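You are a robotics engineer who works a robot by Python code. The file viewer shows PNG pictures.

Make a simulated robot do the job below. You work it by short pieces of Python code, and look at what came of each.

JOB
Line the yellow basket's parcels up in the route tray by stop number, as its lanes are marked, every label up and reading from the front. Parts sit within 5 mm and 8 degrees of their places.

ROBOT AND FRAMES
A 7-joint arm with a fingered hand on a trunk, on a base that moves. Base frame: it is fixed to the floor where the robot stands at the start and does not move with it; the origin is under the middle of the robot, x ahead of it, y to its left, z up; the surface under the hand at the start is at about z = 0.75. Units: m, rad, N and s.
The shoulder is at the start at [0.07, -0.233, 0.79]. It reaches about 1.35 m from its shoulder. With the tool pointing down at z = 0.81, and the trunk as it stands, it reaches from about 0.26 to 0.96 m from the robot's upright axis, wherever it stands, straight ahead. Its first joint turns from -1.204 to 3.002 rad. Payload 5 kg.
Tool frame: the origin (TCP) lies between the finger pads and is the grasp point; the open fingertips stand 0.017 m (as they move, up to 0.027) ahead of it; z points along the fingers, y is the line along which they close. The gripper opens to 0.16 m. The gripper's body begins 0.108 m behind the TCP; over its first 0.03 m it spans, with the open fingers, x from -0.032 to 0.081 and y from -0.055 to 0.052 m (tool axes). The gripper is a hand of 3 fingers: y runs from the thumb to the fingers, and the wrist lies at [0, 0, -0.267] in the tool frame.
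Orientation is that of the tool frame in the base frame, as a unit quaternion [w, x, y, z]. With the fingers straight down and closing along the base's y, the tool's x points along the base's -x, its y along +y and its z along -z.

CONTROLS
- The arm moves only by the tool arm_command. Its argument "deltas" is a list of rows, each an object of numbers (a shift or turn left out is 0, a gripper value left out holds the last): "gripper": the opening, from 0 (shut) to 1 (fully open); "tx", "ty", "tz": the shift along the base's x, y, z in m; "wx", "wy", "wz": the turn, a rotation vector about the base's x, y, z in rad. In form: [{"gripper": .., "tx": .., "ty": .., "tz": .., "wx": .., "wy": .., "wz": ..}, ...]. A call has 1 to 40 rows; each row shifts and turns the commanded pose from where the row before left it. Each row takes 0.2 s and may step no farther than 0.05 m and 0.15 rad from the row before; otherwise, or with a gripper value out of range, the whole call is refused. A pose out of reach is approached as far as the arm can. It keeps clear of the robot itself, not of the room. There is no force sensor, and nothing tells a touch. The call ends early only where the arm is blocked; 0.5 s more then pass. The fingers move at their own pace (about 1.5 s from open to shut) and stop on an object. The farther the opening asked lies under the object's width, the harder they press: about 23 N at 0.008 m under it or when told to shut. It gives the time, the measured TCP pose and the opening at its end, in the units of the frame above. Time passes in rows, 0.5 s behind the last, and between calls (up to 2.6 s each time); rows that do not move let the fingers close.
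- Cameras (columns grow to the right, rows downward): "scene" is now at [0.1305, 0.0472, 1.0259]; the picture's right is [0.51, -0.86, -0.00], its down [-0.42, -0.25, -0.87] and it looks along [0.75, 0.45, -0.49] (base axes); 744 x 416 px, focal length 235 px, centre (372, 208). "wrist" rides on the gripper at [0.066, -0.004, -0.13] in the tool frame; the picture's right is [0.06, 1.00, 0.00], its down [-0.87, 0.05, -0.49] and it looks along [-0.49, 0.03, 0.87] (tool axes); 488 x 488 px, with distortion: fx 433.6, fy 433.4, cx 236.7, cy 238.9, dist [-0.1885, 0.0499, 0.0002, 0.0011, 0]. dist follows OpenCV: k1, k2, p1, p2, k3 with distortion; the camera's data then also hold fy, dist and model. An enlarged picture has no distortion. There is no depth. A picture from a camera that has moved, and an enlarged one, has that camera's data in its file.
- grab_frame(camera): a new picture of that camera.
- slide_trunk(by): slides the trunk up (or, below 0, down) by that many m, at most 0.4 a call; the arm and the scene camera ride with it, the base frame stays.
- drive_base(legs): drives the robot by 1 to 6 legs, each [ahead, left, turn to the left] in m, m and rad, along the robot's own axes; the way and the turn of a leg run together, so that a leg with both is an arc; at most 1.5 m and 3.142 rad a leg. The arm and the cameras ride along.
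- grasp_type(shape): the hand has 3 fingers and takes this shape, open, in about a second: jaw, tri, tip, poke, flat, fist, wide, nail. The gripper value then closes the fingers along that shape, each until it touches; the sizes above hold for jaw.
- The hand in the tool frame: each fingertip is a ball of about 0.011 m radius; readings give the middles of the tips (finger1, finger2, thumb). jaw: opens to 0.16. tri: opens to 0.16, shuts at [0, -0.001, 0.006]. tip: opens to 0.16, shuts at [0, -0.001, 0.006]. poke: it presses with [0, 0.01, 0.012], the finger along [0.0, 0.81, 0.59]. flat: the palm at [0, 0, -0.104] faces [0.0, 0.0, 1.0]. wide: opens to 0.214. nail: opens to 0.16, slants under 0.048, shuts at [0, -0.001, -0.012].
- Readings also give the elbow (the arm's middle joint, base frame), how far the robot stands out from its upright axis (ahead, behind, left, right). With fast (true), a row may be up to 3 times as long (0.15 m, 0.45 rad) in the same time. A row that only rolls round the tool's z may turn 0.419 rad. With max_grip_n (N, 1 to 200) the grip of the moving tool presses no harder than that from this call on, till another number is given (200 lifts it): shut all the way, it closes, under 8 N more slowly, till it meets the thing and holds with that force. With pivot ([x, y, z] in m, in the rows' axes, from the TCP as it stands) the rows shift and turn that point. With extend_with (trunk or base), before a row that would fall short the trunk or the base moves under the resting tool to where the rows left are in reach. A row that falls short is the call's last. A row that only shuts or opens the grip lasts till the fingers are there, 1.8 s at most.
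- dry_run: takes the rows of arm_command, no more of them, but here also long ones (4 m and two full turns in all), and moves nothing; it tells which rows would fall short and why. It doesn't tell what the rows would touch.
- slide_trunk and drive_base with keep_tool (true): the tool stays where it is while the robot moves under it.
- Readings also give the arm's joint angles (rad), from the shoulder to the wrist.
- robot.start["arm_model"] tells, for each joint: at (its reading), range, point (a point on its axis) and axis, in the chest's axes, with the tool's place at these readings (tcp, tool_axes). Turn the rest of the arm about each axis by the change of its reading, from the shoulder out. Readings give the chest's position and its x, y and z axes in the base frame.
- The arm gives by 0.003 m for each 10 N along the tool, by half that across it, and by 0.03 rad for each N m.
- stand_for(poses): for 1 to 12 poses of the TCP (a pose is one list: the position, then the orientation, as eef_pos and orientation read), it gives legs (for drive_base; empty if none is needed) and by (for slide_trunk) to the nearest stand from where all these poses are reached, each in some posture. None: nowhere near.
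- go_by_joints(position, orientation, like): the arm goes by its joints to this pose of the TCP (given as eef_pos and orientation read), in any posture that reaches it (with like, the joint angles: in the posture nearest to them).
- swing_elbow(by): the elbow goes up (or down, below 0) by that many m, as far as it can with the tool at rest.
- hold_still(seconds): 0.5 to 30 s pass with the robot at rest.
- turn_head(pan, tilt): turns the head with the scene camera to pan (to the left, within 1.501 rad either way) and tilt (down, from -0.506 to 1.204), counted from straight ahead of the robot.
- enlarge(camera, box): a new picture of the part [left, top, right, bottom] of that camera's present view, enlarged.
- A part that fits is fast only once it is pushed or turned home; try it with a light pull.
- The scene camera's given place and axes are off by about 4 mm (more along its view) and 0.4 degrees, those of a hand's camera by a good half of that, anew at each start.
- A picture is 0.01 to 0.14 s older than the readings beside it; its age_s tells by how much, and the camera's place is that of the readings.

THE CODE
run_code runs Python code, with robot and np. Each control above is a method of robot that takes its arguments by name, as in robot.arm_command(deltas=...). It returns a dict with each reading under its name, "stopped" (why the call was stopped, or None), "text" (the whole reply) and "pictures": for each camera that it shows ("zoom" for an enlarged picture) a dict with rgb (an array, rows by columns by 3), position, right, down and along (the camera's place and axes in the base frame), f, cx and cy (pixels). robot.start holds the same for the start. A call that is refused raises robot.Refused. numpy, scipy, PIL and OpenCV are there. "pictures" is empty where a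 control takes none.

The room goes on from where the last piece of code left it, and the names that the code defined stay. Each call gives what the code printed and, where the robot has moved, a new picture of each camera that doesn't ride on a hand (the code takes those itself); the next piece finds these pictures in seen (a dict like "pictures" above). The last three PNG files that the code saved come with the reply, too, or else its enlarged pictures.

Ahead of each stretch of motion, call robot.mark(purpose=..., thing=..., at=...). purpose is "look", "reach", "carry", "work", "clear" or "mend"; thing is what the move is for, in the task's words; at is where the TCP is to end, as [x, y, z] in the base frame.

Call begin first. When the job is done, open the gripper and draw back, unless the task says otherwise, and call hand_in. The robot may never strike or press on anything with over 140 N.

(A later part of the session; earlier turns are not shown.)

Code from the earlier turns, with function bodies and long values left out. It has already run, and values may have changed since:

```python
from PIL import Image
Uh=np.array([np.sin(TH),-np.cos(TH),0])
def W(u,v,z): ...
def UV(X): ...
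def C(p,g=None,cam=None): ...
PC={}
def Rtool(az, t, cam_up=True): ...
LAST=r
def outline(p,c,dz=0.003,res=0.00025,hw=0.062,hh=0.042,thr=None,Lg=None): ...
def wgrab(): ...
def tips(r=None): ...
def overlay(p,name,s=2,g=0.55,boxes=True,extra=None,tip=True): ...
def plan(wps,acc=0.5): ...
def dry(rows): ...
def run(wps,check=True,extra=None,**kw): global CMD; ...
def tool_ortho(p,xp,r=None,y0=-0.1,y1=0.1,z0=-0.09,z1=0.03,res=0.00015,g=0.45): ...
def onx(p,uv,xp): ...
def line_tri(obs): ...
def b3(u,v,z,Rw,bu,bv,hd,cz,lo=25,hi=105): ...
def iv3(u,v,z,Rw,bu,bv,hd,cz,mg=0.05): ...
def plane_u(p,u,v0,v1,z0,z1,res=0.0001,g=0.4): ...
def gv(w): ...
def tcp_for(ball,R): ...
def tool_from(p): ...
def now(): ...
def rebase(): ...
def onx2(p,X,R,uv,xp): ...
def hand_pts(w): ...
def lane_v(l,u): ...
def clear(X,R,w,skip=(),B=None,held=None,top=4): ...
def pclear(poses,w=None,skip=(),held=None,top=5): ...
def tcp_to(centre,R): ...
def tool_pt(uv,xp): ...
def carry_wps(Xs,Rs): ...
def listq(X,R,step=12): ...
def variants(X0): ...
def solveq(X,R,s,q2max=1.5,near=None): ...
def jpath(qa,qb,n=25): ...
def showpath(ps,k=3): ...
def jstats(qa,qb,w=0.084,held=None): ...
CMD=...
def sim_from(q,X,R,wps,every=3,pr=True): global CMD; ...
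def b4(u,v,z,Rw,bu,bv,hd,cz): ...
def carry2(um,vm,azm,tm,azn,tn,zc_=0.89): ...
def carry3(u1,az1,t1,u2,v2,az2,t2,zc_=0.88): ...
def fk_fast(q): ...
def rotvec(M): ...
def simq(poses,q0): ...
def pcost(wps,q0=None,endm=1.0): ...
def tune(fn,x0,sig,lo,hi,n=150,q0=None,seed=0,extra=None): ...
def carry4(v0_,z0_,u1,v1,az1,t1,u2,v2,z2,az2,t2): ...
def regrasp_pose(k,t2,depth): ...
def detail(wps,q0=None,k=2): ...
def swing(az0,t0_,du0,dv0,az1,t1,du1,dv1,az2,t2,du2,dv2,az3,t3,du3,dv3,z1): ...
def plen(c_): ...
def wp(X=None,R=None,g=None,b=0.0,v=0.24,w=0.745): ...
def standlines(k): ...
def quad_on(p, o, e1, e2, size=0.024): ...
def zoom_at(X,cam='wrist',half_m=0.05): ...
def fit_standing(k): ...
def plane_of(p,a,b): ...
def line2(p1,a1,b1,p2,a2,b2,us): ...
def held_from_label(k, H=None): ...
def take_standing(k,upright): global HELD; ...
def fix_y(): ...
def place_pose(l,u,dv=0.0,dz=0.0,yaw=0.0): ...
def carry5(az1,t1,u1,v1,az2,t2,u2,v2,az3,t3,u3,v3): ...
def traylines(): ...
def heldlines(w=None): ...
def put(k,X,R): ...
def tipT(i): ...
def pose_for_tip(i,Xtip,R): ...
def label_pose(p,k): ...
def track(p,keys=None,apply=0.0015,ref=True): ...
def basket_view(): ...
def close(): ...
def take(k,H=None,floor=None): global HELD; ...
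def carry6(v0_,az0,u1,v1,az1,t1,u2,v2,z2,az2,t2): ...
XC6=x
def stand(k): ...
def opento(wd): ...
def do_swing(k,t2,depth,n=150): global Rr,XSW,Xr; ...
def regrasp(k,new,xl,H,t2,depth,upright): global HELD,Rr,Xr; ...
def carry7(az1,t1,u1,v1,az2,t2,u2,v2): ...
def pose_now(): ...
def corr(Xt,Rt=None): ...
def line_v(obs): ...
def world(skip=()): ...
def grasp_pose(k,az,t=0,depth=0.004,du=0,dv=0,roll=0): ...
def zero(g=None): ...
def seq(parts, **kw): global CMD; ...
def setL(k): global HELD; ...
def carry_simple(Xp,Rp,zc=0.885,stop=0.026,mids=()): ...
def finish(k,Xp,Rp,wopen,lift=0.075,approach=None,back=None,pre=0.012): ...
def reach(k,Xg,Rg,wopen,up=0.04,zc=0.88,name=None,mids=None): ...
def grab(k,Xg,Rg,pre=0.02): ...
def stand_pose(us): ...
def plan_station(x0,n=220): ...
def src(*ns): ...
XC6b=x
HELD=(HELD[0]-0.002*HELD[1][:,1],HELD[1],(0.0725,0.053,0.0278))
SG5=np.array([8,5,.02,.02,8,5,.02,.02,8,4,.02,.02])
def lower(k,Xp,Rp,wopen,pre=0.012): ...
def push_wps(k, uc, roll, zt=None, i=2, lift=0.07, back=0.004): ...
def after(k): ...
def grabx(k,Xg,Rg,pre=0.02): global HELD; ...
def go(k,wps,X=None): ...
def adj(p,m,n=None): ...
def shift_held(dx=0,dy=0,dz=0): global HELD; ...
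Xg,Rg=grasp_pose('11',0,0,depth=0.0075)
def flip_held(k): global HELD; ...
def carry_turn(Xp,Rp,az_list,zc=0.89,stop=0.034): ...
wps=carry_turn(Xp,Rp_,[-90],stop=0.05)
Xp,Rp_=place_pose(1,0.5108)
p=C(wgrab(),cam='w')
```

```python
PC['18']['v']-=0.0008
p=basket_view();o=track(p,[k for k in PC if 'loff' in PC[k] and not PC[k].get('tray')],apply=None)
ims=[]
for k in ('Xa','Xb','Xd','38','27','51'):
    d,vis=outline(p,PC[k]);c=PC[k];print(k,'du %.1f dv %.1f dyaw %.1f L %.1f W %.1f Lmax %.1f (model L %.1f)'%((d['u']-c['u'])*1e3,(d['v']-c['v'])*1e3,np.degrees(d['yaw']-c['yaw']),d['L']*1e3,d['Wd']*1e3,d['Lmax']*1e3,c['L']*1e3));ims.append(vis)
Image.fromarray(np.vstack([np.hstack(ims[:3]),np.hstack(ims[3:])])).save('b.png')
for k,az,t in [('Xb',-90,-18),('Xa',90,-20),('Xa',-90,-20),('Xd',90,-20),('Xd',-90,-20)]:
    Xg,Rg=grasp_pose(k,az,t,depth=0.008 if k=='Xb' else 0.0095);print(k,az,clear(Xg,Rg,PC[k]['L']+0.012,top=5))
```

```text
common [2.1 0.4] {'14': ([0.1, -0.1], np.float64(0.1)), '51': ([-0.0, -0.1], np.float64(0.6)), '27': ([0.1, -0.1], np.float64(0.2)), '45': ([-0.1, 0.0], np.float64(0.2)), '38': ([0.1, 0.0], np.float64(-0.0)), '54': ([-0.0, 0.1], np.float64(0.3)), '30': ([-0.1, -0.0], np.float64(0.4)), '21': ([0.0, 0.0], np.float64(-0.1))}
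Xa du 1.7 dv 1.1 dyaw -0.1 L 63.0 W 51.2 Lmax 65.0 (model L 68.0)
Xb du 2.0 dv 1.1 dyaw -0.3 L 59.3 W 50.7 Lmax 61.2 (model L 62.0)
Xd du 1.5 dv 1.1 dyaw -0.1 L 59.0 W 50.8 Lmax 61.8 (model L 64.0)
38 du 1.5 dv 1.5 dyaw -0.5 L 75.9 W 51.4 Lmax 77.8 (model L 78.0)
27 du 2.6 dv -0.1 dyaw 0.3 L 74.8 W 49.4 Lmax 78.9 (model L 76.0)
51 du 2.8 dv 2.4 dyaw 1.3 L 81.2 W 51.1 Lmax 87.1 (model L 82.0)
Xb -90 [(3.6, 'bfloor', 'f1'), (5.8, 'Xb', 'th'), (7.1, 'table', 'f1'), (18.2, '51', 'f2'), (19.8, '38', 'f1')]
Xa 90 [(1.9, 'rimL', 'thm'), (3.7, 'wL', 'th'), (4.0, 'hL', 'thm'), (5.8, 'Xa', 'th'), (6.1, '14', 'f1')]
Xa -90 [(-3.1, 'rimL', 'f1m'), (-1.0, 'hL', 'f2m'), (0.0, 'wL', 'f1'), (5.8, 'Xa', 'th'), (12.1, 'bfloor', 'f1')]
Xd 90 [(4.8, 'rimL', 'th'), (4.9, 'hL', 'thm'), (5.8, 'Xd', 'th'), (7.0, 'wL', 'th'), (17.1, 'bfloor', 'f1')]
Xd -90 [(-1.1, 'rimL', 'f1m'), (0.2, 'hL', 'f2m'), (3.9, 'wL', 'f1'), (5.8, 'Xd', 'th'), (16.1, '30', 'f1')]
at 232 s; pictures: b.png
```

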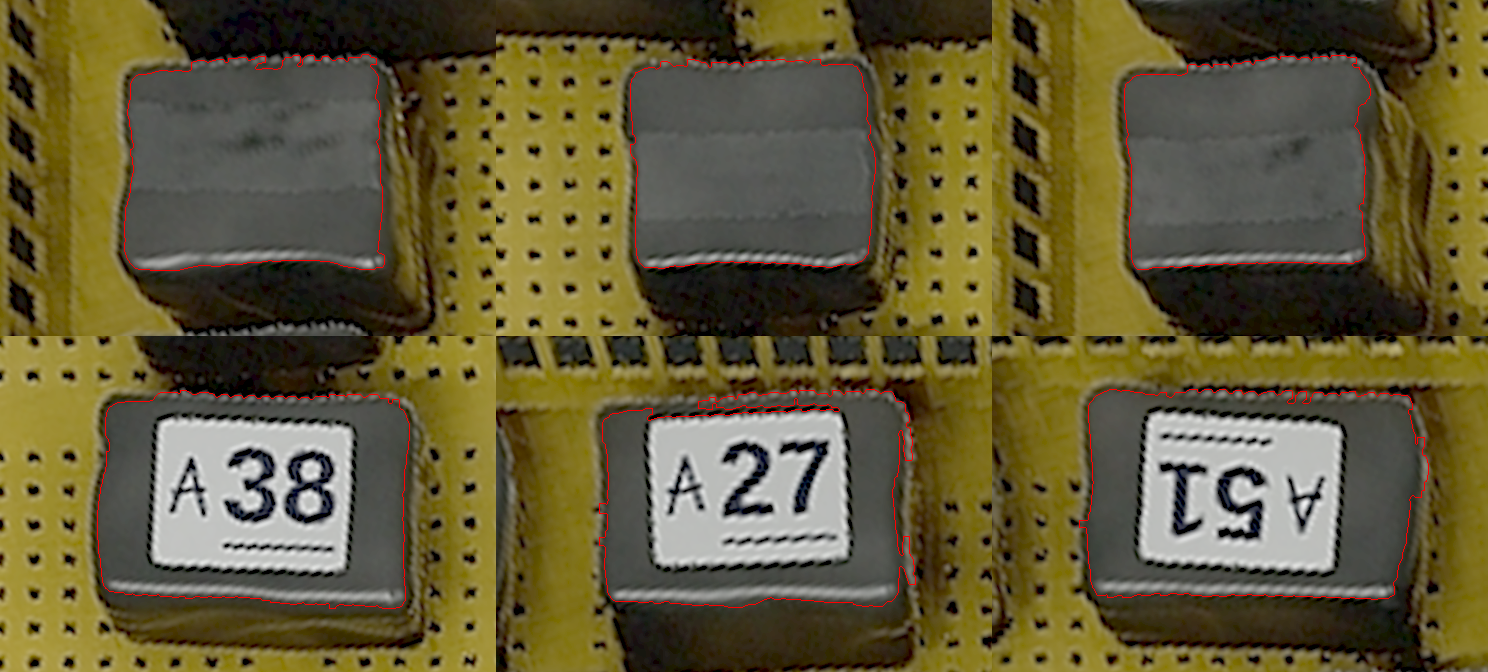

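```python
for k,c in PC.items():
    if not c.get('tray'):c['u']+=0.0018;c['v']+=0.0002
_world3=world
def world(skip=()):
    return [(b[0],b[1]+0.0018)+tuple(b[2:]) if b[0] in('rimL','hL','wL') else b for b in _world3(skip)]
Xg,Rg=grasp_pose('Xb',-90,-18,depth=0.008)
o=reach('Xb',Xg,Rg,0.078,up=0.05,zc=0.875,name='thin label-down parcel')
```

```text
(np.float64(1.730824703410723), 17, np.float64(0.13573317415988173), np.float64(0.0002088028191790473), array([ 1.2673,  0.1529, -1.9396,  1.6452, -1.2421, -0.6401,  1.7543])) [(31.0, 'Xb', 'f1', 16), (32.3, 'hR', 'th', 8), (35.8, '38', 'f1', 16), (42.5, '7', 'th', 2), (43.2, '27', 'th', 16)]
stop None | uvz [-0.0781  0.6023  0.8287] w 0.0777 q [ 1.34   0.126 -2.042  1.672 -1.169 -0.592  1.805] sw 76 t 236.0
    joints allow a turn about the tool's z of : [1.396, -5.061]
   err mm [-0.5 -0.5 -0.8] mrad [1.9 1.  2.8]
[[-0.1266  0.5879  0.8193]
 [-0.129   0.6174  0.8268]
 [-0.0275  0.6051  0.8238]]
   settled err mm [ 0.8 -2.8 -1. ] mrad [ 0.9 -0.2  3.7]
at 236 s; pictures: scene, a.png
```

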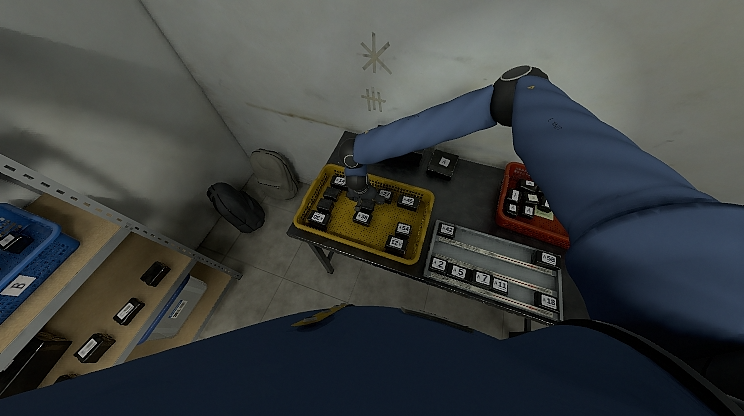

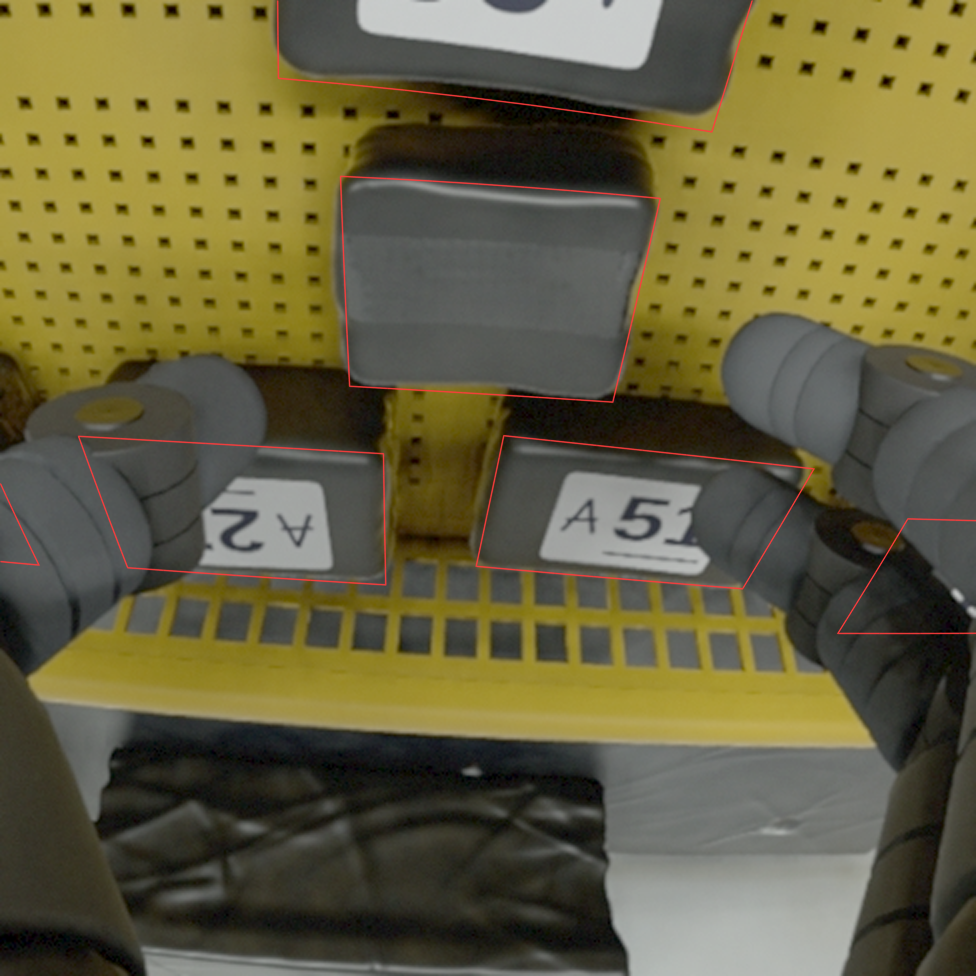

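```python
grab('Xb',Xg,Rg);print(LAST['grip_width'],HELD)
Xs,Rs=stand_pose(0.89);print(UV(Xs),UV(Rs[:,2]))
x=plan_station(XC6b,n=150)
```

```text
corr mm [-0.5  2.4  1. ]
stop None | uvz [-0.0773  0.6045  0.7801] w 0.0569 q [ 1.286  0.113 -2.075  1.593 -1.091 -0.613  1.735] sw 75 t 238.5
    joints allow a turn about the tool's z of : [1.571, -5.061]
   err mm [ 0.8 -0.7 -0.3] mrad [3.8 3.  6.5]
[[0.0151, 0.04, 0.006], [-0.0158, 0.0395, 0.0073], [-0.0007, -0.0401, 0.0054]]
held [ 0.0024 -0.0002  0.0121]
0.0569 (array([ 0.0024, -0.0002,  0.0121]), array([[ 0.0009, -0.9504, -0.311 ],
       [-1.    , -0.0014,  0.0015],
       [-0.0019,  0.311 , -0.9504]]), (0.060899999999999996, 0.054, np.float64(0.029269538474505308)))
[[0.8778 0.4348 0.7792]] [[ 0.9504 -0.0019 -0.311 ]]
[  0.527 -10.      0.639   0.477  55.217   5.987   0.888   0.509   0.825  28.298  74.055] (np.float64(10.124993655660955), 37, np.float64(0.33618511849630345), np.float64(0.0002934196003171974), array([-0.0273,  1.1683, -1.1592,  1.6743,  0.6472, -1.9005, -2.4971]))
None [(-0.2, 'table', 'held', 33), (5.9, '18', 'palm', 33), (6.8, 'sidewall', 'palm', 33), (21.3, 'rail2', 'palm', 33), (21.4, 'rail1', 'palm', 33)]
at 239 s; pictures: scene, a.png
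```

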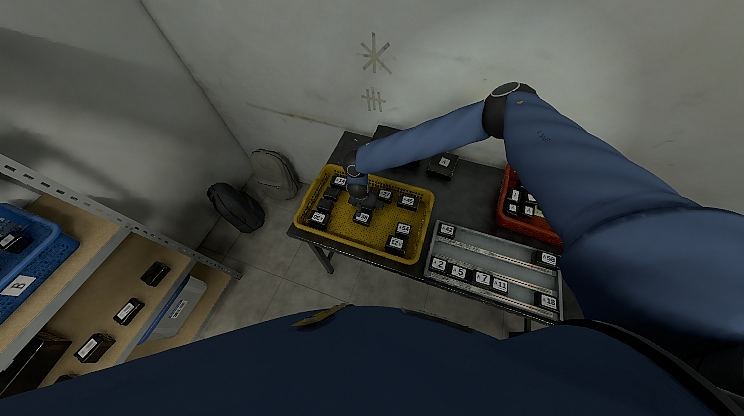

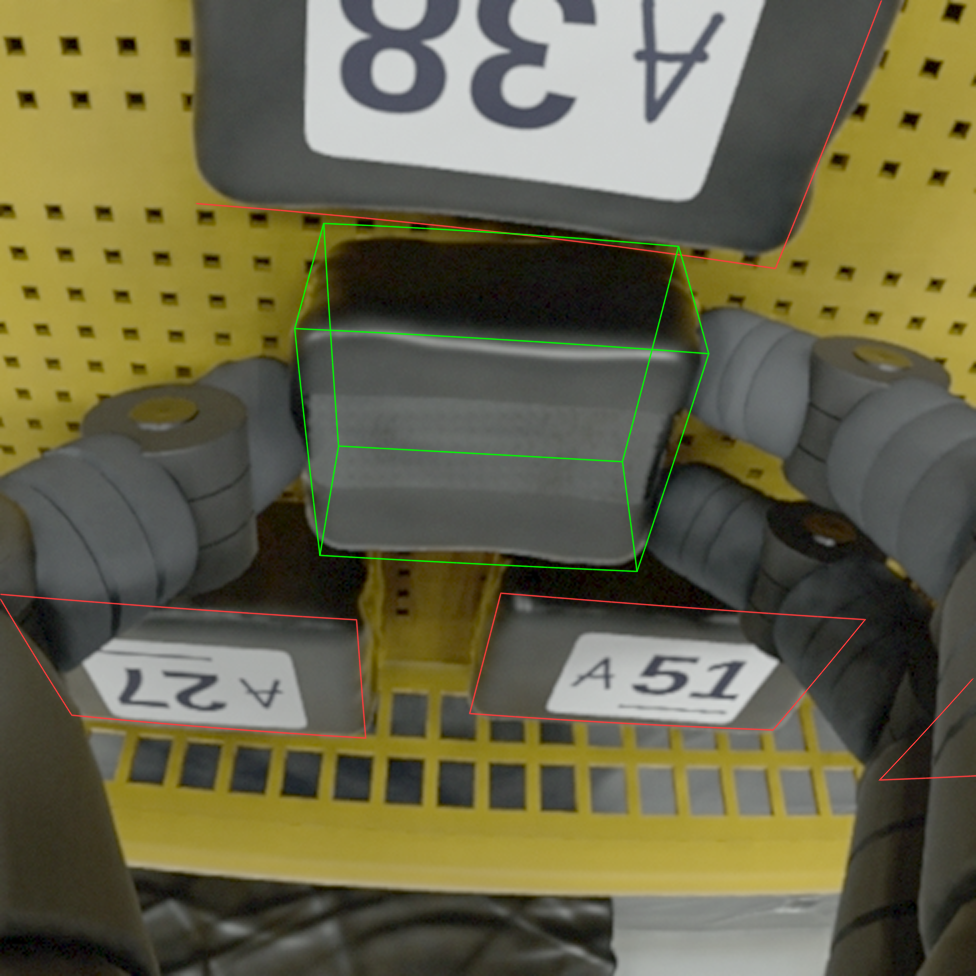

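```python
XC6c=x;Xs=Xs+[0,0,0.0005]
robot.mark(purpose='carry',thing='label-down parcel, to stand it on its edge for turning over',at=Xs.tolist())
r=run(carry6(*XC6c));print(r['grip_width'])
w,X,R=now();overlay(C(w,cam='w'),'a.png',tip=False,boxes=False,extra=heldlines(w))
print(UV(X+R@HELD[0]),UV((R@HELD[1]).T))
```

```text
stop None | uvz [0.878  0.4352 0.778 ] w 0.0565 q [-0.136  1.154 -0.983  1.696  0.454 -1.897 -2.382] sw 46 t 247.7
    joints allow a turn about the tool's z of : [5.76, -1.571]
   err mm [ 0.2  0.3 -1.7] mrad [-3.1  3.5 -2.8]
0.0565
   settled err mm [-0.4 -2.4 -1.7] mrad [-2.4  2.9 -1.6]
[[0.8896 0.4326 0.7766]] [[ 0.0016  1.     -0.0024]
 [-0.0029 -0.0024 -1.    ]
 [-1.      0.0016  0.0029]]
at 248 s; pictures: scene, a.png
```

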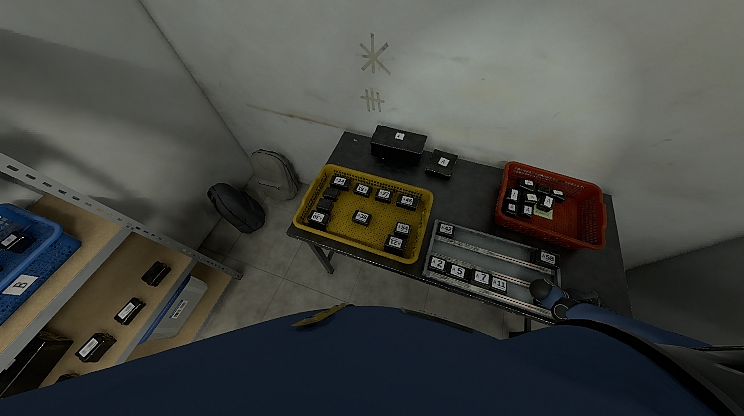

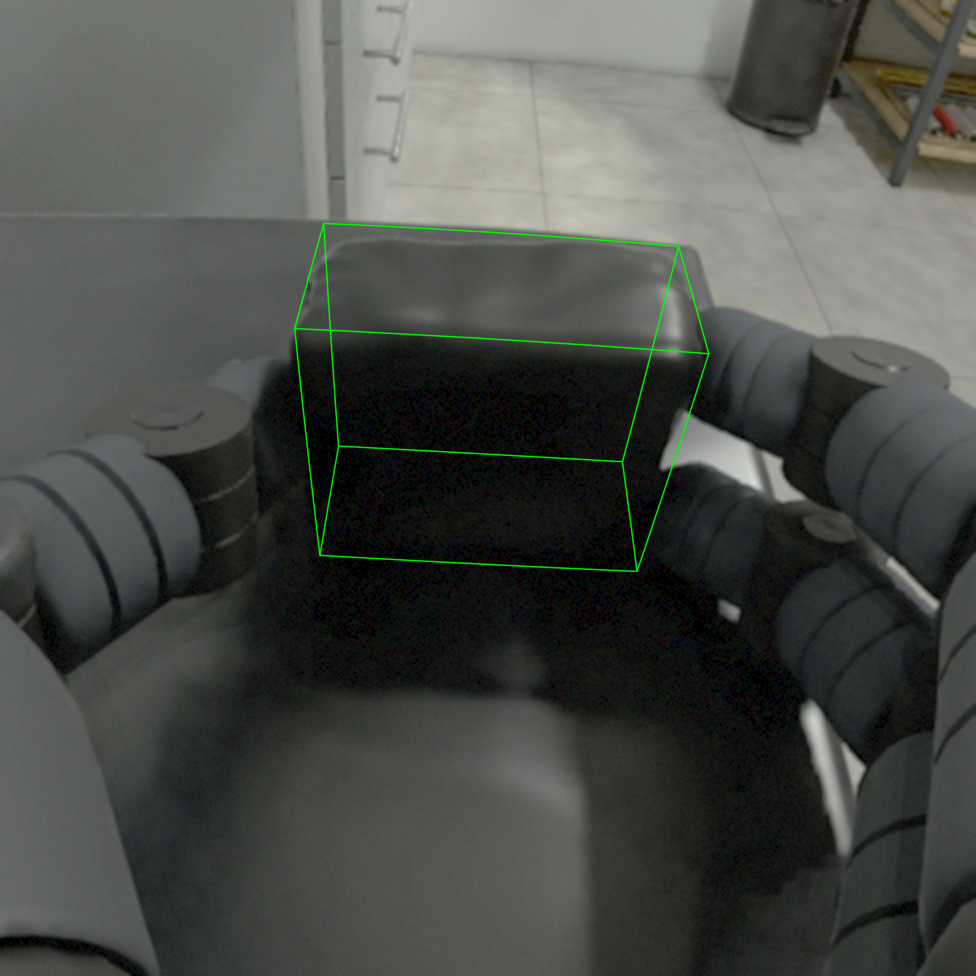

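```python
stand('Xb')
robot.mark(purpose='clear',thing='standing parcel',at=(CMD[0]+[0,0,0.06]).tolist())
opento(PC['Xb']['L']+0.019)
xl=do_swing('Xb',74,0.0085)
```

```text
Xb stands at [0.8898 0.4331 0.7766]
stop None | uvz [0.878  0.4356 0.7783] w 0.0787 q [-0.138  1.155 -0.981  1.698  0.456 -1.895 -2.384] sw 46 t 248.9
    joints allow a turn about the tool's z of : [5.76, -1.571]
[  16.188   71.581   -0.008   -0.019   33.471   41.318   -0.025   -0.024  -76.733   -4.22    -0.04     0.021 -157.697   24.02    -0.051   -0.037    0.857] (np.float64(5.231933225882958), 40, np.float64(0.3032699467056106), np.float64(0.00024574862975690435), array([-0.1082,  1.3178, -1.0766,  0.8087, -0.1273,  1.7482,  1.8376]))
[(23.7, 'Xb', 'f2', 33), (68.9, 'table', 'f2', 0), (72.4, '18', 'palm', 0), (73.3, 'sidewall', 'palm', 0), (88.7, 'rail1', 'palm', 0)]
stop None | uvz [0.8995 0.433  0.8485] w 0.0792 q [ 0.089  1.326 -1.309  0.798 -0.435  1.758  1.524] sw 24 t 261.4
    joints allow a turn about the tool's z of : [1.92, -5.934]
   err mm [-2.1 -0.1 -2.2] mrad [  1.1 -10.2   5. ]
   settled err mm [-0.3 -1.4 -1.6] mrad [ 0.8 -9.3  6.1]
label centre [0.9021 0.4336 0.7768] yaw 0.7 roll 2.0 res 0.77 expected [0.9044 0.4331 0.778 ]
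at 261 s; pictures: scene, a.png, b.png
```

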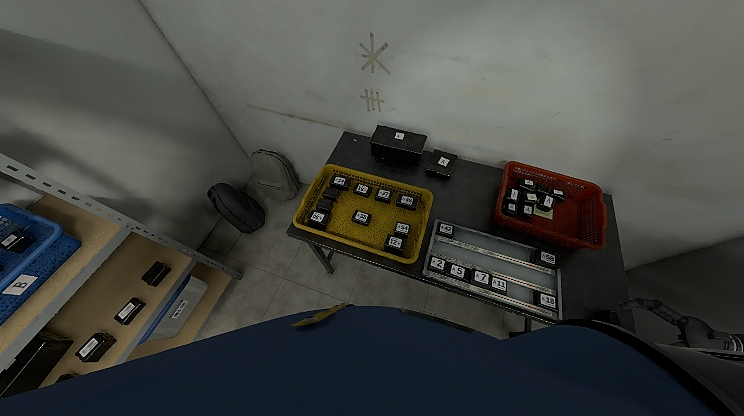

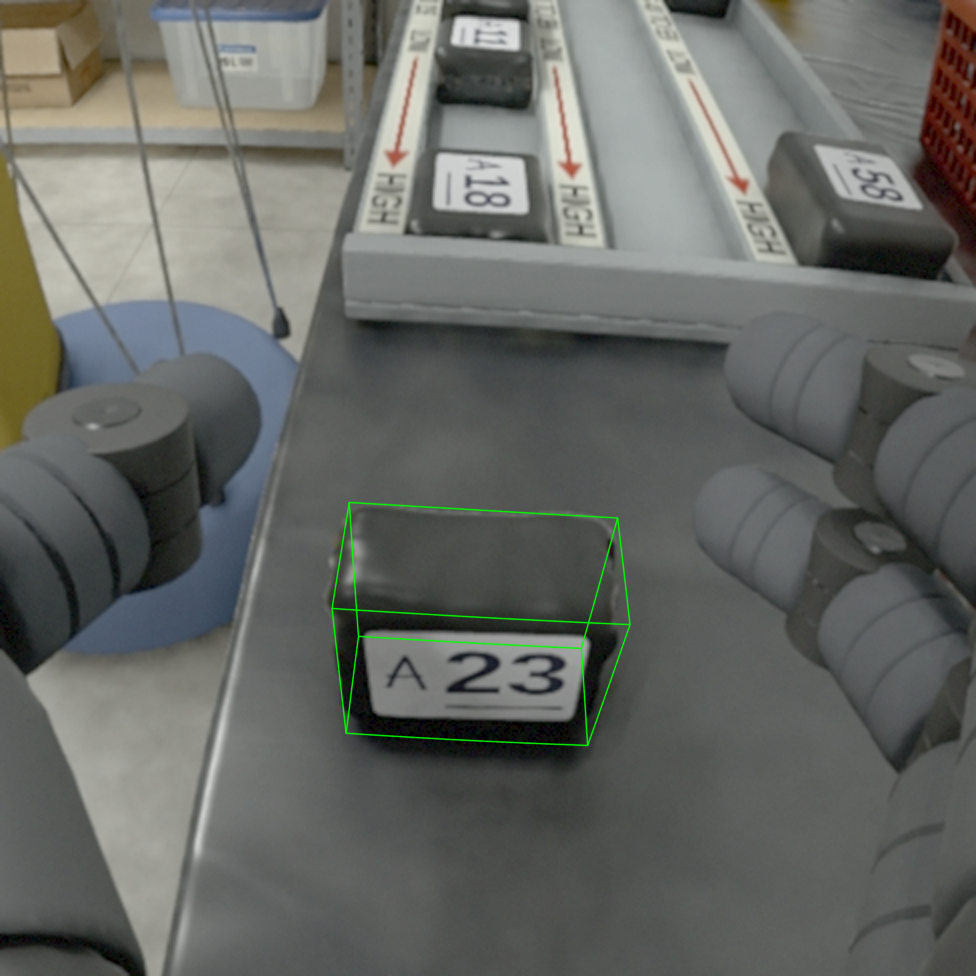

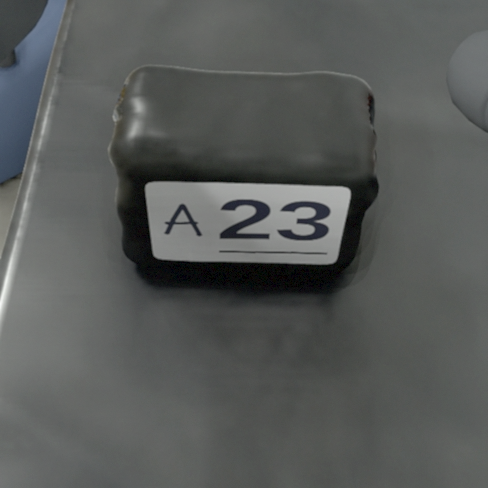

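```python
regrasp('Xb','23',xl,0.0293,74,0.0088,True)
print(LAST['grip_width'],HELD)
```

```text
[(2.6, 'table', 'f2'), (7.4, '23', 'f2'), (142.1, 'red', 'f1m'), (144.1, 'sidewall', 'f1')]
stop None | uvz [0.8965 0.4335 0.7789] w 0.0574 q [ 0.162  1.138 -1.428  0.515 -0.346  1.861  1.576] sw 21 t 264.8
    joints allow a turn about the tool's z of : [1.571, -5.585]
   err mm [-2.1  0.1 -1.8] mrad [-1.1 -5.  -1. ]
[[0.0151, 0.0406, 0.0061], [-0.0149, 0.0405, 0.0059], [-0.0004, -0.0403, 0.004]]
[0.0022 0.0001 0.0103]
label vs model: mm [ 1.1 -0.2  0.4] deg [0.1 0.1 2.2] res 0.39
0.0574 (array([0.0022, 0.0001, 0.0103]), array([[ 0.0006,  0.96  , -0.2801],
       [ 1.    , -0.0011, -0.0014],
       [-0.0017, -0.2801, -0.96  ]]), (0.060899999999999996, 0.054, 0.0293))
at 265 s; pictures: scene, a.png
```

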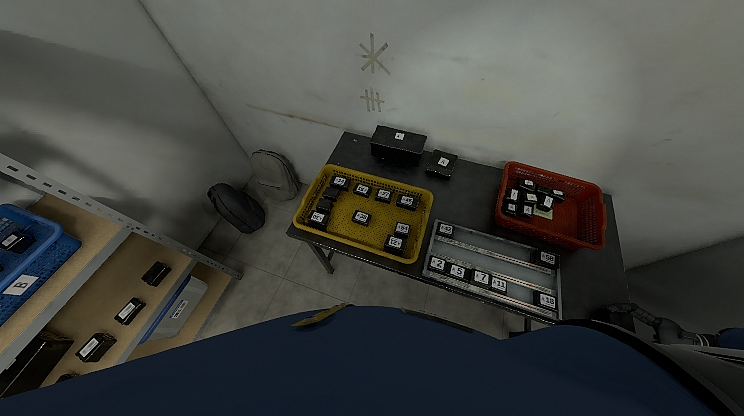

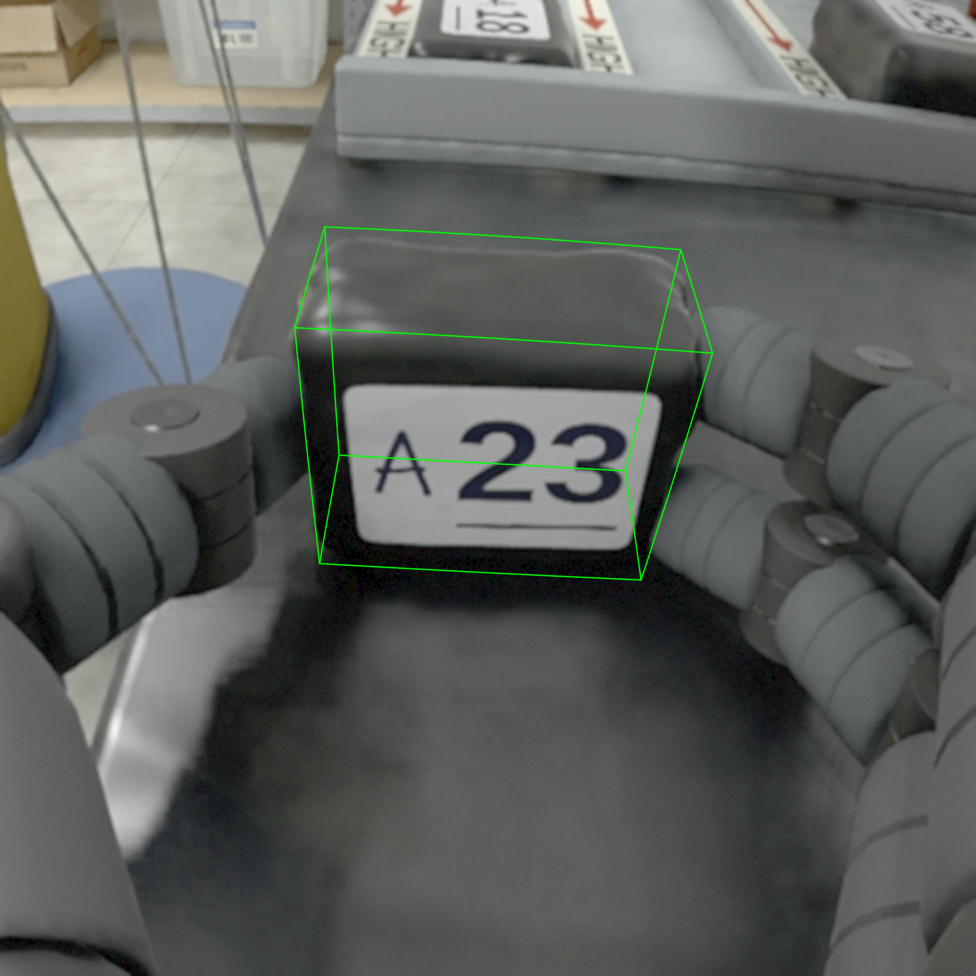

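```python
shift_held(dy=-0.0007);HELD=(HELD[0],HELD[1],(0.061,0.053,0.0293));PC['23']['loff']=np.array([0.0011,0.0005]);PC['23']['L']=0.061
Xp,Rp_=place_pose(2,0.3678);print(clear(Xp,Rp_,0.07,held=HELD,top=6))
def plan5(x0=None,n=160):
    u,v,_=UV(Xp)[0];f=lambda a:(0.78+(u-0.78)*a,0.44+(v-0.44)*a)
    x0=np.r_[-130,12,0.78,0.44,-85,4,*f(0.25),5,-4,*f(0.62)] if x0 is None else x0
    lo=np.array([-170,0,0.70,0.42,-130,-10,u,0.42,-40,-15,u,0.42]);hi=np.array([-100,50,0.88,0.53,-40,30,0.85,0.6,40,15,0.8,0.6])
    x,b=tune(carry5,x0,SG5,lo,hi,n=n,extra=lambda c_:plen(c_)+(1 if c_[1]>40 else 0));print(np.round(x,3),b[:5])
    rows,poses=plan(carry5(*x));print(dry(rows),pclear(poses[3:],w=LAST['grip_width'],held=HELD));return x
x=plan5();detail(carry5(*x),k=5)
```

```text
[(0.0, 'trayfloor', 'held'), (3.5, 'rail2', 'held'), (3.5, 'rail3', 'held'), (9.2, 'table', 'held'), (27.3, '5', 'held'), (28.3, '7', 'f2')]
[-132.062   11.184    0.723    0.458  -88.912    6.5      0.658    0.468   20.914   -5.279    0.559    0.484] (np.float64(6.473228292162816), 40, np.float64(0.2159985246173603), np.float64(0.0002795354946971843), array([ 0.9036,  0.9818, -1.5028,  1.9235, -1.3423, -0.2501, -1.993 ]))
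None [(20.9, 'rail2', 'held', 36), (20.9, 'rail3', 'held', 36), (25.7, '7', 'held', 31), (27.8, '5', 'held', 36), (31.2, '42', 'held', 36)]
0 [0.9  0.43 0.79] [-0.96 -0.01 -0.28] [ 0.16  1.16 -1.42  0.55 -0.36  1.86  1.57] 21 0.000
5 [0.83 0.44 0.85] [-0.76 -0.17 -0.62] [ 0.57  1.53 -1.68  1.27 -0.59  1.12  1.28] 31 0.000
10 [0.74 0.46 0.87] [-0.22 -0.17 -0.96] [ 0.7   1.66 -1.52  1.88 -0.83  0.11  1.21] 50 0.000
15 [0.67 0.47 0.87] [-0.02 -0.13 -0.99] [ 0.73  1.57 -1.46  2.05 -0.99 -0.23  0.77] 59 0.000
20 [0.63 0.47 0.88] [-0.01 -0.07 -1.  ] [ 0.74  1.53 -1.46  2.12 -1.   -0.33  0.11] 61 0.000
25 [0.59 0.48 0.88] [-0.05 -0.04 -1.  ] [ 0.74  1.51 -1.46  2.15 -0.96 -0.35 -0.6 ] 63 0.000
30 [0.53 0.49 0.87] [-0.09 -0.07 -0.99] [ 0.78  1.42 -1.45  2.14 -1.02 -0.32 -1.26] 68 0.000
35 [0.41 0.51 0.85] [-0.05 -0.23 -0.97] [ 0.89  1.12 -1.46  2.03 -1.29 -0.25 -1.76] 81 0.000
39 [0.37 0.51 0.82] [-0.   -0.28 -0.96] [ 0.9   0.98 -1.5   1.92 -1.34 -0.25 -1.99] 84 0.000
at 265 s; pictures: scene
```

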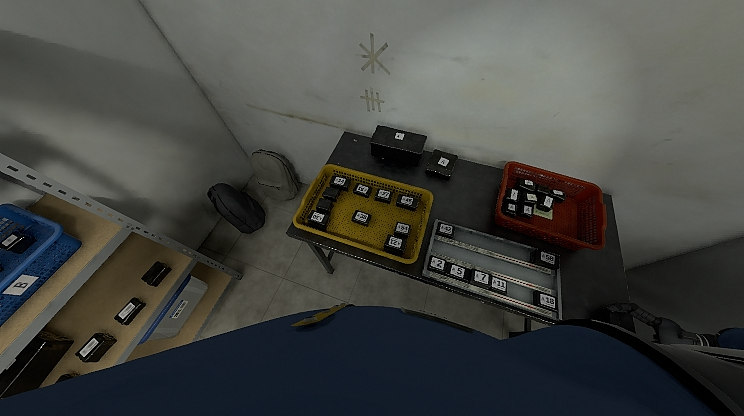

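```python
XC5c=x
w=go('23',carry5(*x));print(LAST['grip_width'])
```

```text
(np.float64(4.068787465666432), 40, np.float64(0.2159985246173603), np.float64(0.0002795354946971843), array([ 0.9036,  0.9818, -1.5028,  1.9235, -1.3423, -0.2501, -1.993 ])) [(20.9, 'rail2', 'held', 36), (20.9, 'rail3', 'held', 36), (25.7, '7', 'held', 31), (27.8, '5', 'held', 36), (31.2, '42', 'held', 36)]
stop None | uvz [0.3673 0.5127 0.8164] w 0.0575 q [ 1.012  0.981 -1.655  1.927 -1.272 -0.209 -1.981] sw 79 t 274.2
    joints allow a turn about the tool's z of : [5.061, -1.047]
   err mm [-0.4  0.5 -1. ] mrad [-11.3  -3.3   3. ]
   settled err mm [-0.5  0.1 -2.1] mrad [-10.   -2.4   2.2]
label vs model: mm [0.9 1.8 0.6] deg [-3.5 -1.   1.6] res 1.41
held centre [0.3674 0.5107 0.8048]
0.0575
at 274 s; pictures: scene, a.png
```

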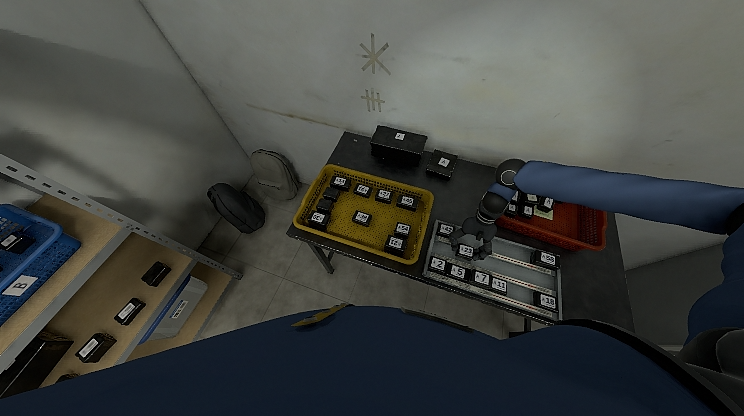

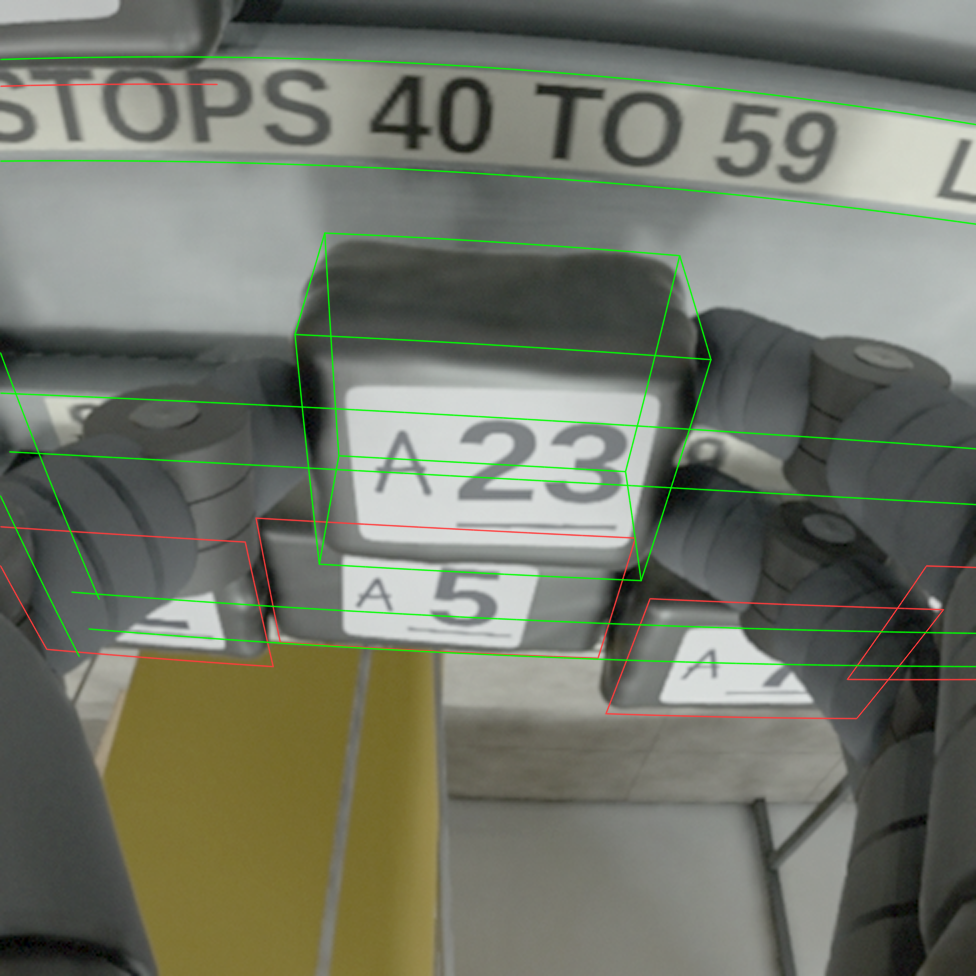

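```python
finish('23',Xp,Rp_,0.072,lift=0.075)
```

```text
corr mm [ 0.4 -0.1  1.9]
stop None | uvz [0.3667 0.5116 0.786 ] w 0.0575 q [ 0.976  0.965 -1.663  1.883 -1.225 -0.237 -2.021] sw 78 t 275.5
    joints allow a turn about the tool's z of : [5.061, -1.047]
   err mm [-1.4 -0.5 -1.2] mrad [-11.3  -1.3   6.7]
[[0.0146, 0.0393, 0.0058], [-0.0149, 0.0389, 0.0058], [-0.0004, -0.0403, 0.004]]
23 put at [0.3677 0.5099 0.7757] yaw 0.5
stop None | uvz [0.3673 0.5119 0.8609] w 0.0714 q [ 1.114  1.012 -1.709  2.009 -1.283 -0.176 -1.923] sw 79 t 278.0
    joints allow a turn about the tool's z of : [4.887, -1.047]
   err mm [-0.8 -0.2 -1.3] mrad [-8.1 -4.7  6.4]
[[0.0153, 0.0467, 0.0056], [-0.0154, 0.0459, 0.0062], [-0.0002, -0.0486, 0.005]]
   settled err mm [ 0.4  0.3 -2.7] mrad [-9.3 -0.4  6.2]
23 u 0.3372..0.3982 dv -0.8 yaw 0.5
at 278 s; pictures: scene, a.png
```

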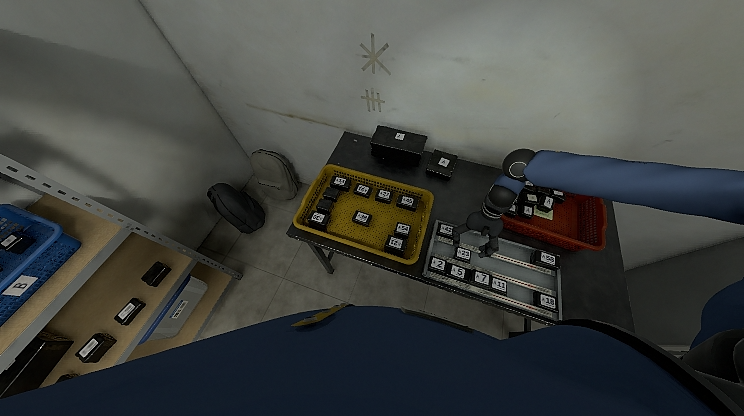

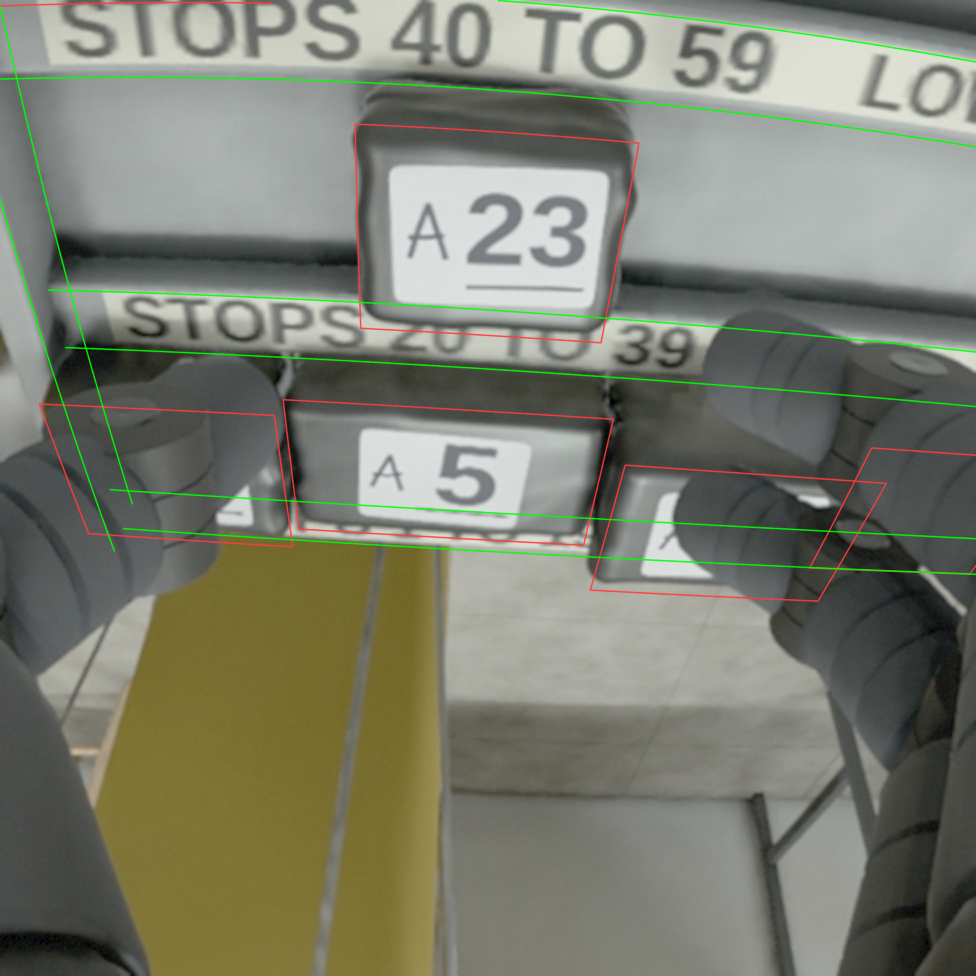

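```python
Xg,Rg=grasp_pose('Xd',90,-20,depth=0.0095,du=0.001);print(clear(Xg,Rg,0.076,top=5))
o=reach('Xd',Xg,Rg,0.076,up=0.05,zc=0.88,name='label-down parcel')
```

```text
[(4.8, 'Xd', 'th'), (5.7, 'rimL', 'thm'), (5.9, 'hL', 'thm'), (8.0, 'wL', 'th'), (17.1, 'bfloor', 'f1')]
(np.float64(2.0969741053508555), 17, np.float64(0.12393400672188881), np.float64(0.00022635558911350946), array([ 1.1838, -0.1433, -1.7019,  0.9808, -1.3772,  0.0595, -1.7999])) [(22.4, 'hL', 'th', 16), (26.2, 'hR', 'f1', 5), (27.7, 'rimL', 'th', 16), (28.8, 'Xd', 'f1', 16), (38.2, 'rimR', 'f1', 5)]
stop None | uvz [-0.2564  0.5369  0.8428] w 0.0748 q [ 1.314 -0.164 -1.962  1.047 -1.187  0.302 -1.677] sw 78 t 281.8
    joints allow a turn about the tool's z of : [4.887, -1.745]
   err mm [-2.1  1.  -0.6] mrad [-13.6  -4.9   1.5]
[[-0.2094  0.5509  0.8323]
 [-0.2084  0.5233  0.8433]
 [-0.3066  0.5331  0.8384]]
   settled err mm [ 0.3 -0.7 -1.9] mrad [-11.9  -4.7   2.9]
at 282 s; pictures: scene, a.png
```

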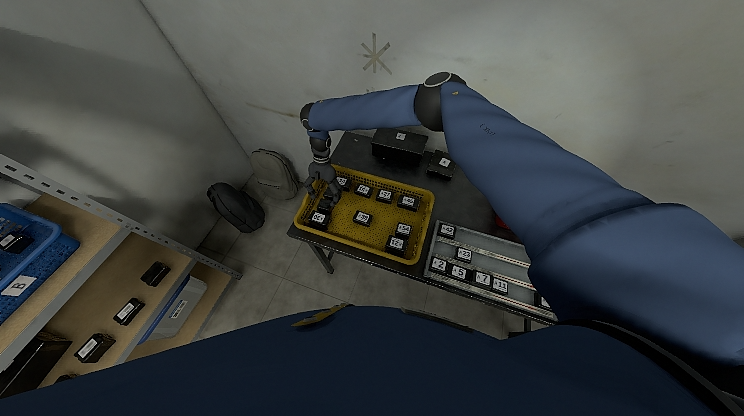

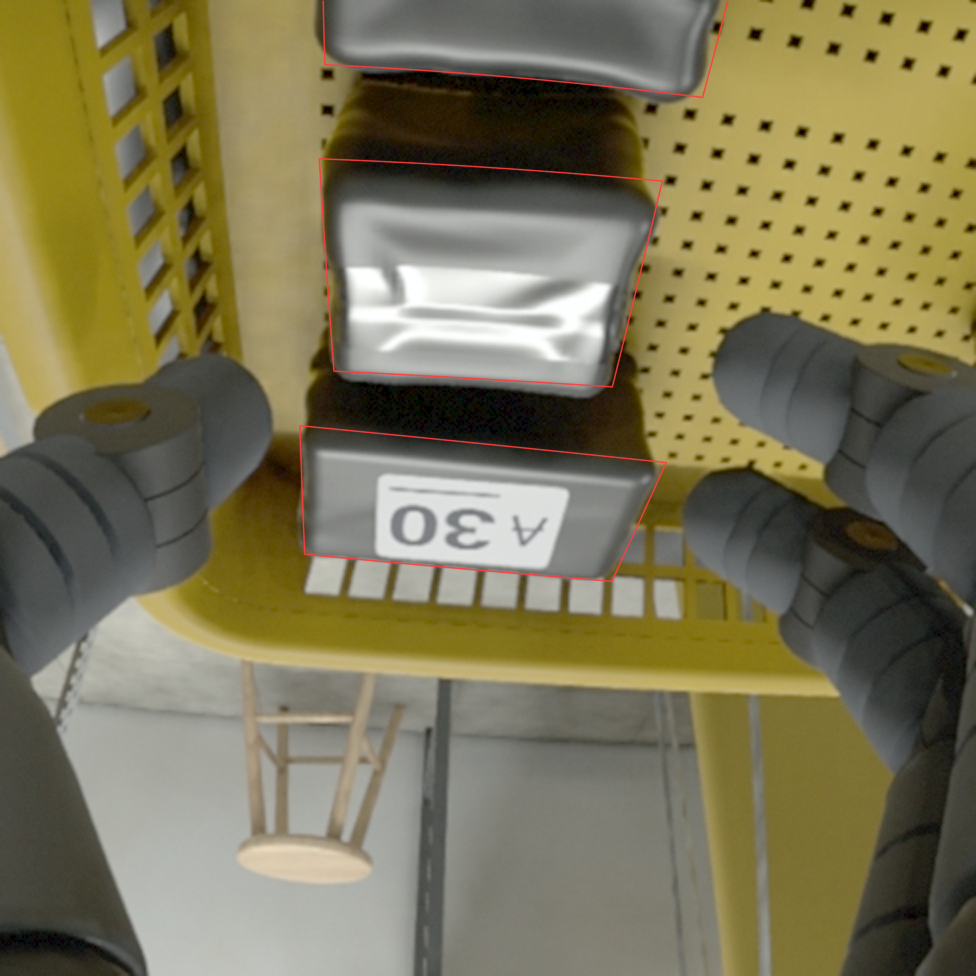

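```python
PC['Xd']['z']+=0.001;PC['Xd']['v']-=0.0008
Xg,Rg=grasp_pose('Xd',90,-20,depth=0.0105,du=0.001)
grab('Xd',Xg,Rg);print(LAST['grip_width'],HELD)
Xs,Rs=stand_pose(0.892);Xs=Xs+[0,0,0.0005];print(UV(Xs),UV(Rs[:,2]))
x=plan_station(XC6,n=180)
```

```text
corr mm [0.1 0.4 1.6]
stop None | uvz [-0.2548  0.5361  0.7926] w 0.0598 q [ 1.26  -0.188 -2.004  0.972 -1.141  0.286 -1.714] sw 77 t 284.5
    joints allow a turn about the tool's z of : [4.887, -1.745]
   err mm [-0.6  0.7 -2.4] mrad [-9.5 -0.4  5.4]
[[0.0149, 0.0402, 0.0056], [-0.0142, 0.0404, 0.0062], [0.0, -0.041, 0.0038]]
held [ 0.0036 -0.0003  0.0163]
0.0598 (array([ 0.0036, -0.0003,  0.0163]), array([[-0.0021,  0.9405, -0.3399],
       [ 1.    ,  0.0016, -0.0015],
       [-0.0008, -0.3399, -0.9405]]), (0.0638, 0.054, np.float64(0.044769538474505266)))
[[0.8754 0.4346 0.7805]] [[ 0.9405  0.0008 -0.3399]]
[ 0.467 32.55   0.65   0.488 62.594  3.199  0.863  0.509  0.825 28.    73.564] (np.float64(9.444429956578503), 39, np.float64(0.3076952740563077), np.float64(0.0002984645743078892), array([ 0.0912,  1.1759, -1.3439,  1.667 ,  0.8849, -1.9076, -2.6566]))
None [(0.3, 'table', 'held', 35), (11.2, 'sidewall', 'palm', 35), (11.4, '18', 'palm', 35), (19.6, 'hR', 'held', 10), (25.2, 'rail2', 'palm', 35)]
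at 285 s; pictures: scene, a.png
```

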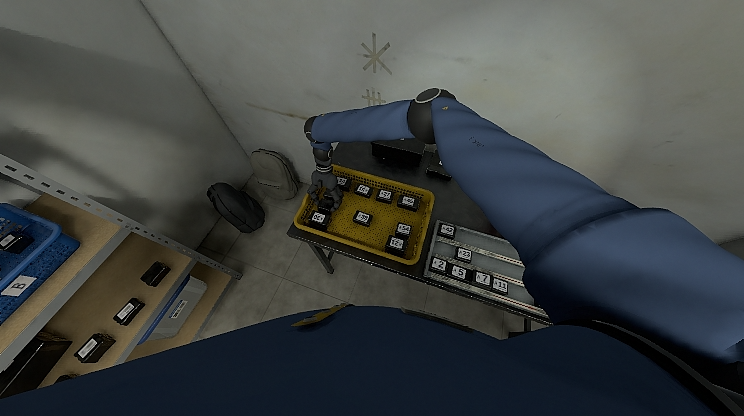

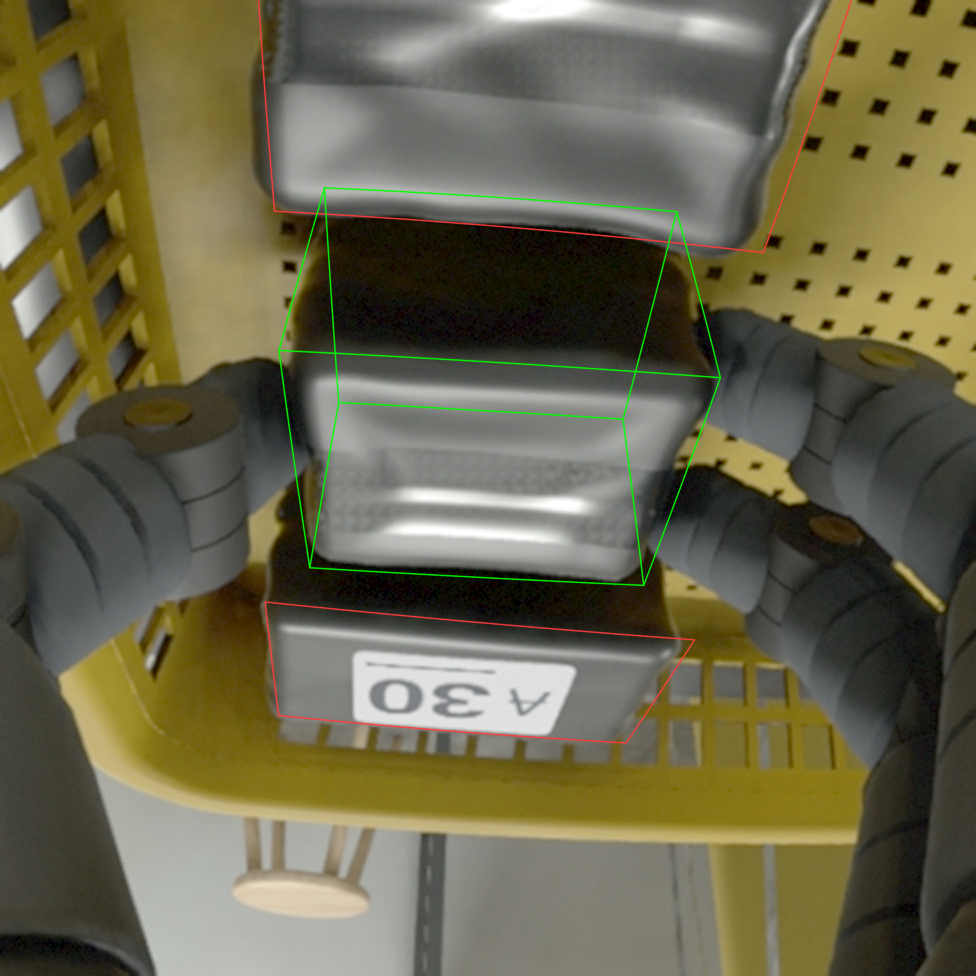

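```python
XC6d=x
robot.mark(purpose='carry',thing='label-down parcel, to stand it on its edge for turning over',at=Xs.tolist())
r=run(carry6(*XC6d));print(r['grip_width'])
w,X,R=now();overlay(C(w,cam='w'),'a.png',tip=False,boxes=False,extra=heldlines(w))
print(UV(X+R@HELD[0]),UV((R@HELD[1]).T))
```

```text
stop None | uvz [0.8752 0.436  0.7799] w 0.0592 q [-0.091  1.171 -1.063  1.707  0.614 -1.892 -2.501] sw 43 t 293.9
    joints allow a turn about the tool's z of : [5.76, -1.571]
   err mm [-0.2  1.4 -0.6] mrad [-3.4  3.5 -4.2]
0.0592
   settled err mm [ 0.5 -0.8 -1.2] mrad [-1.4  1.4 -5.9]
[[0.8925 0.4341 0.777 ]] [[-0.0059 -1.      0.0014]
 [ 0.0014  0.0014  1.    ]
 [-1.      0.0059  0.0014]]
at 294 s; pictures: scene, a.png
```

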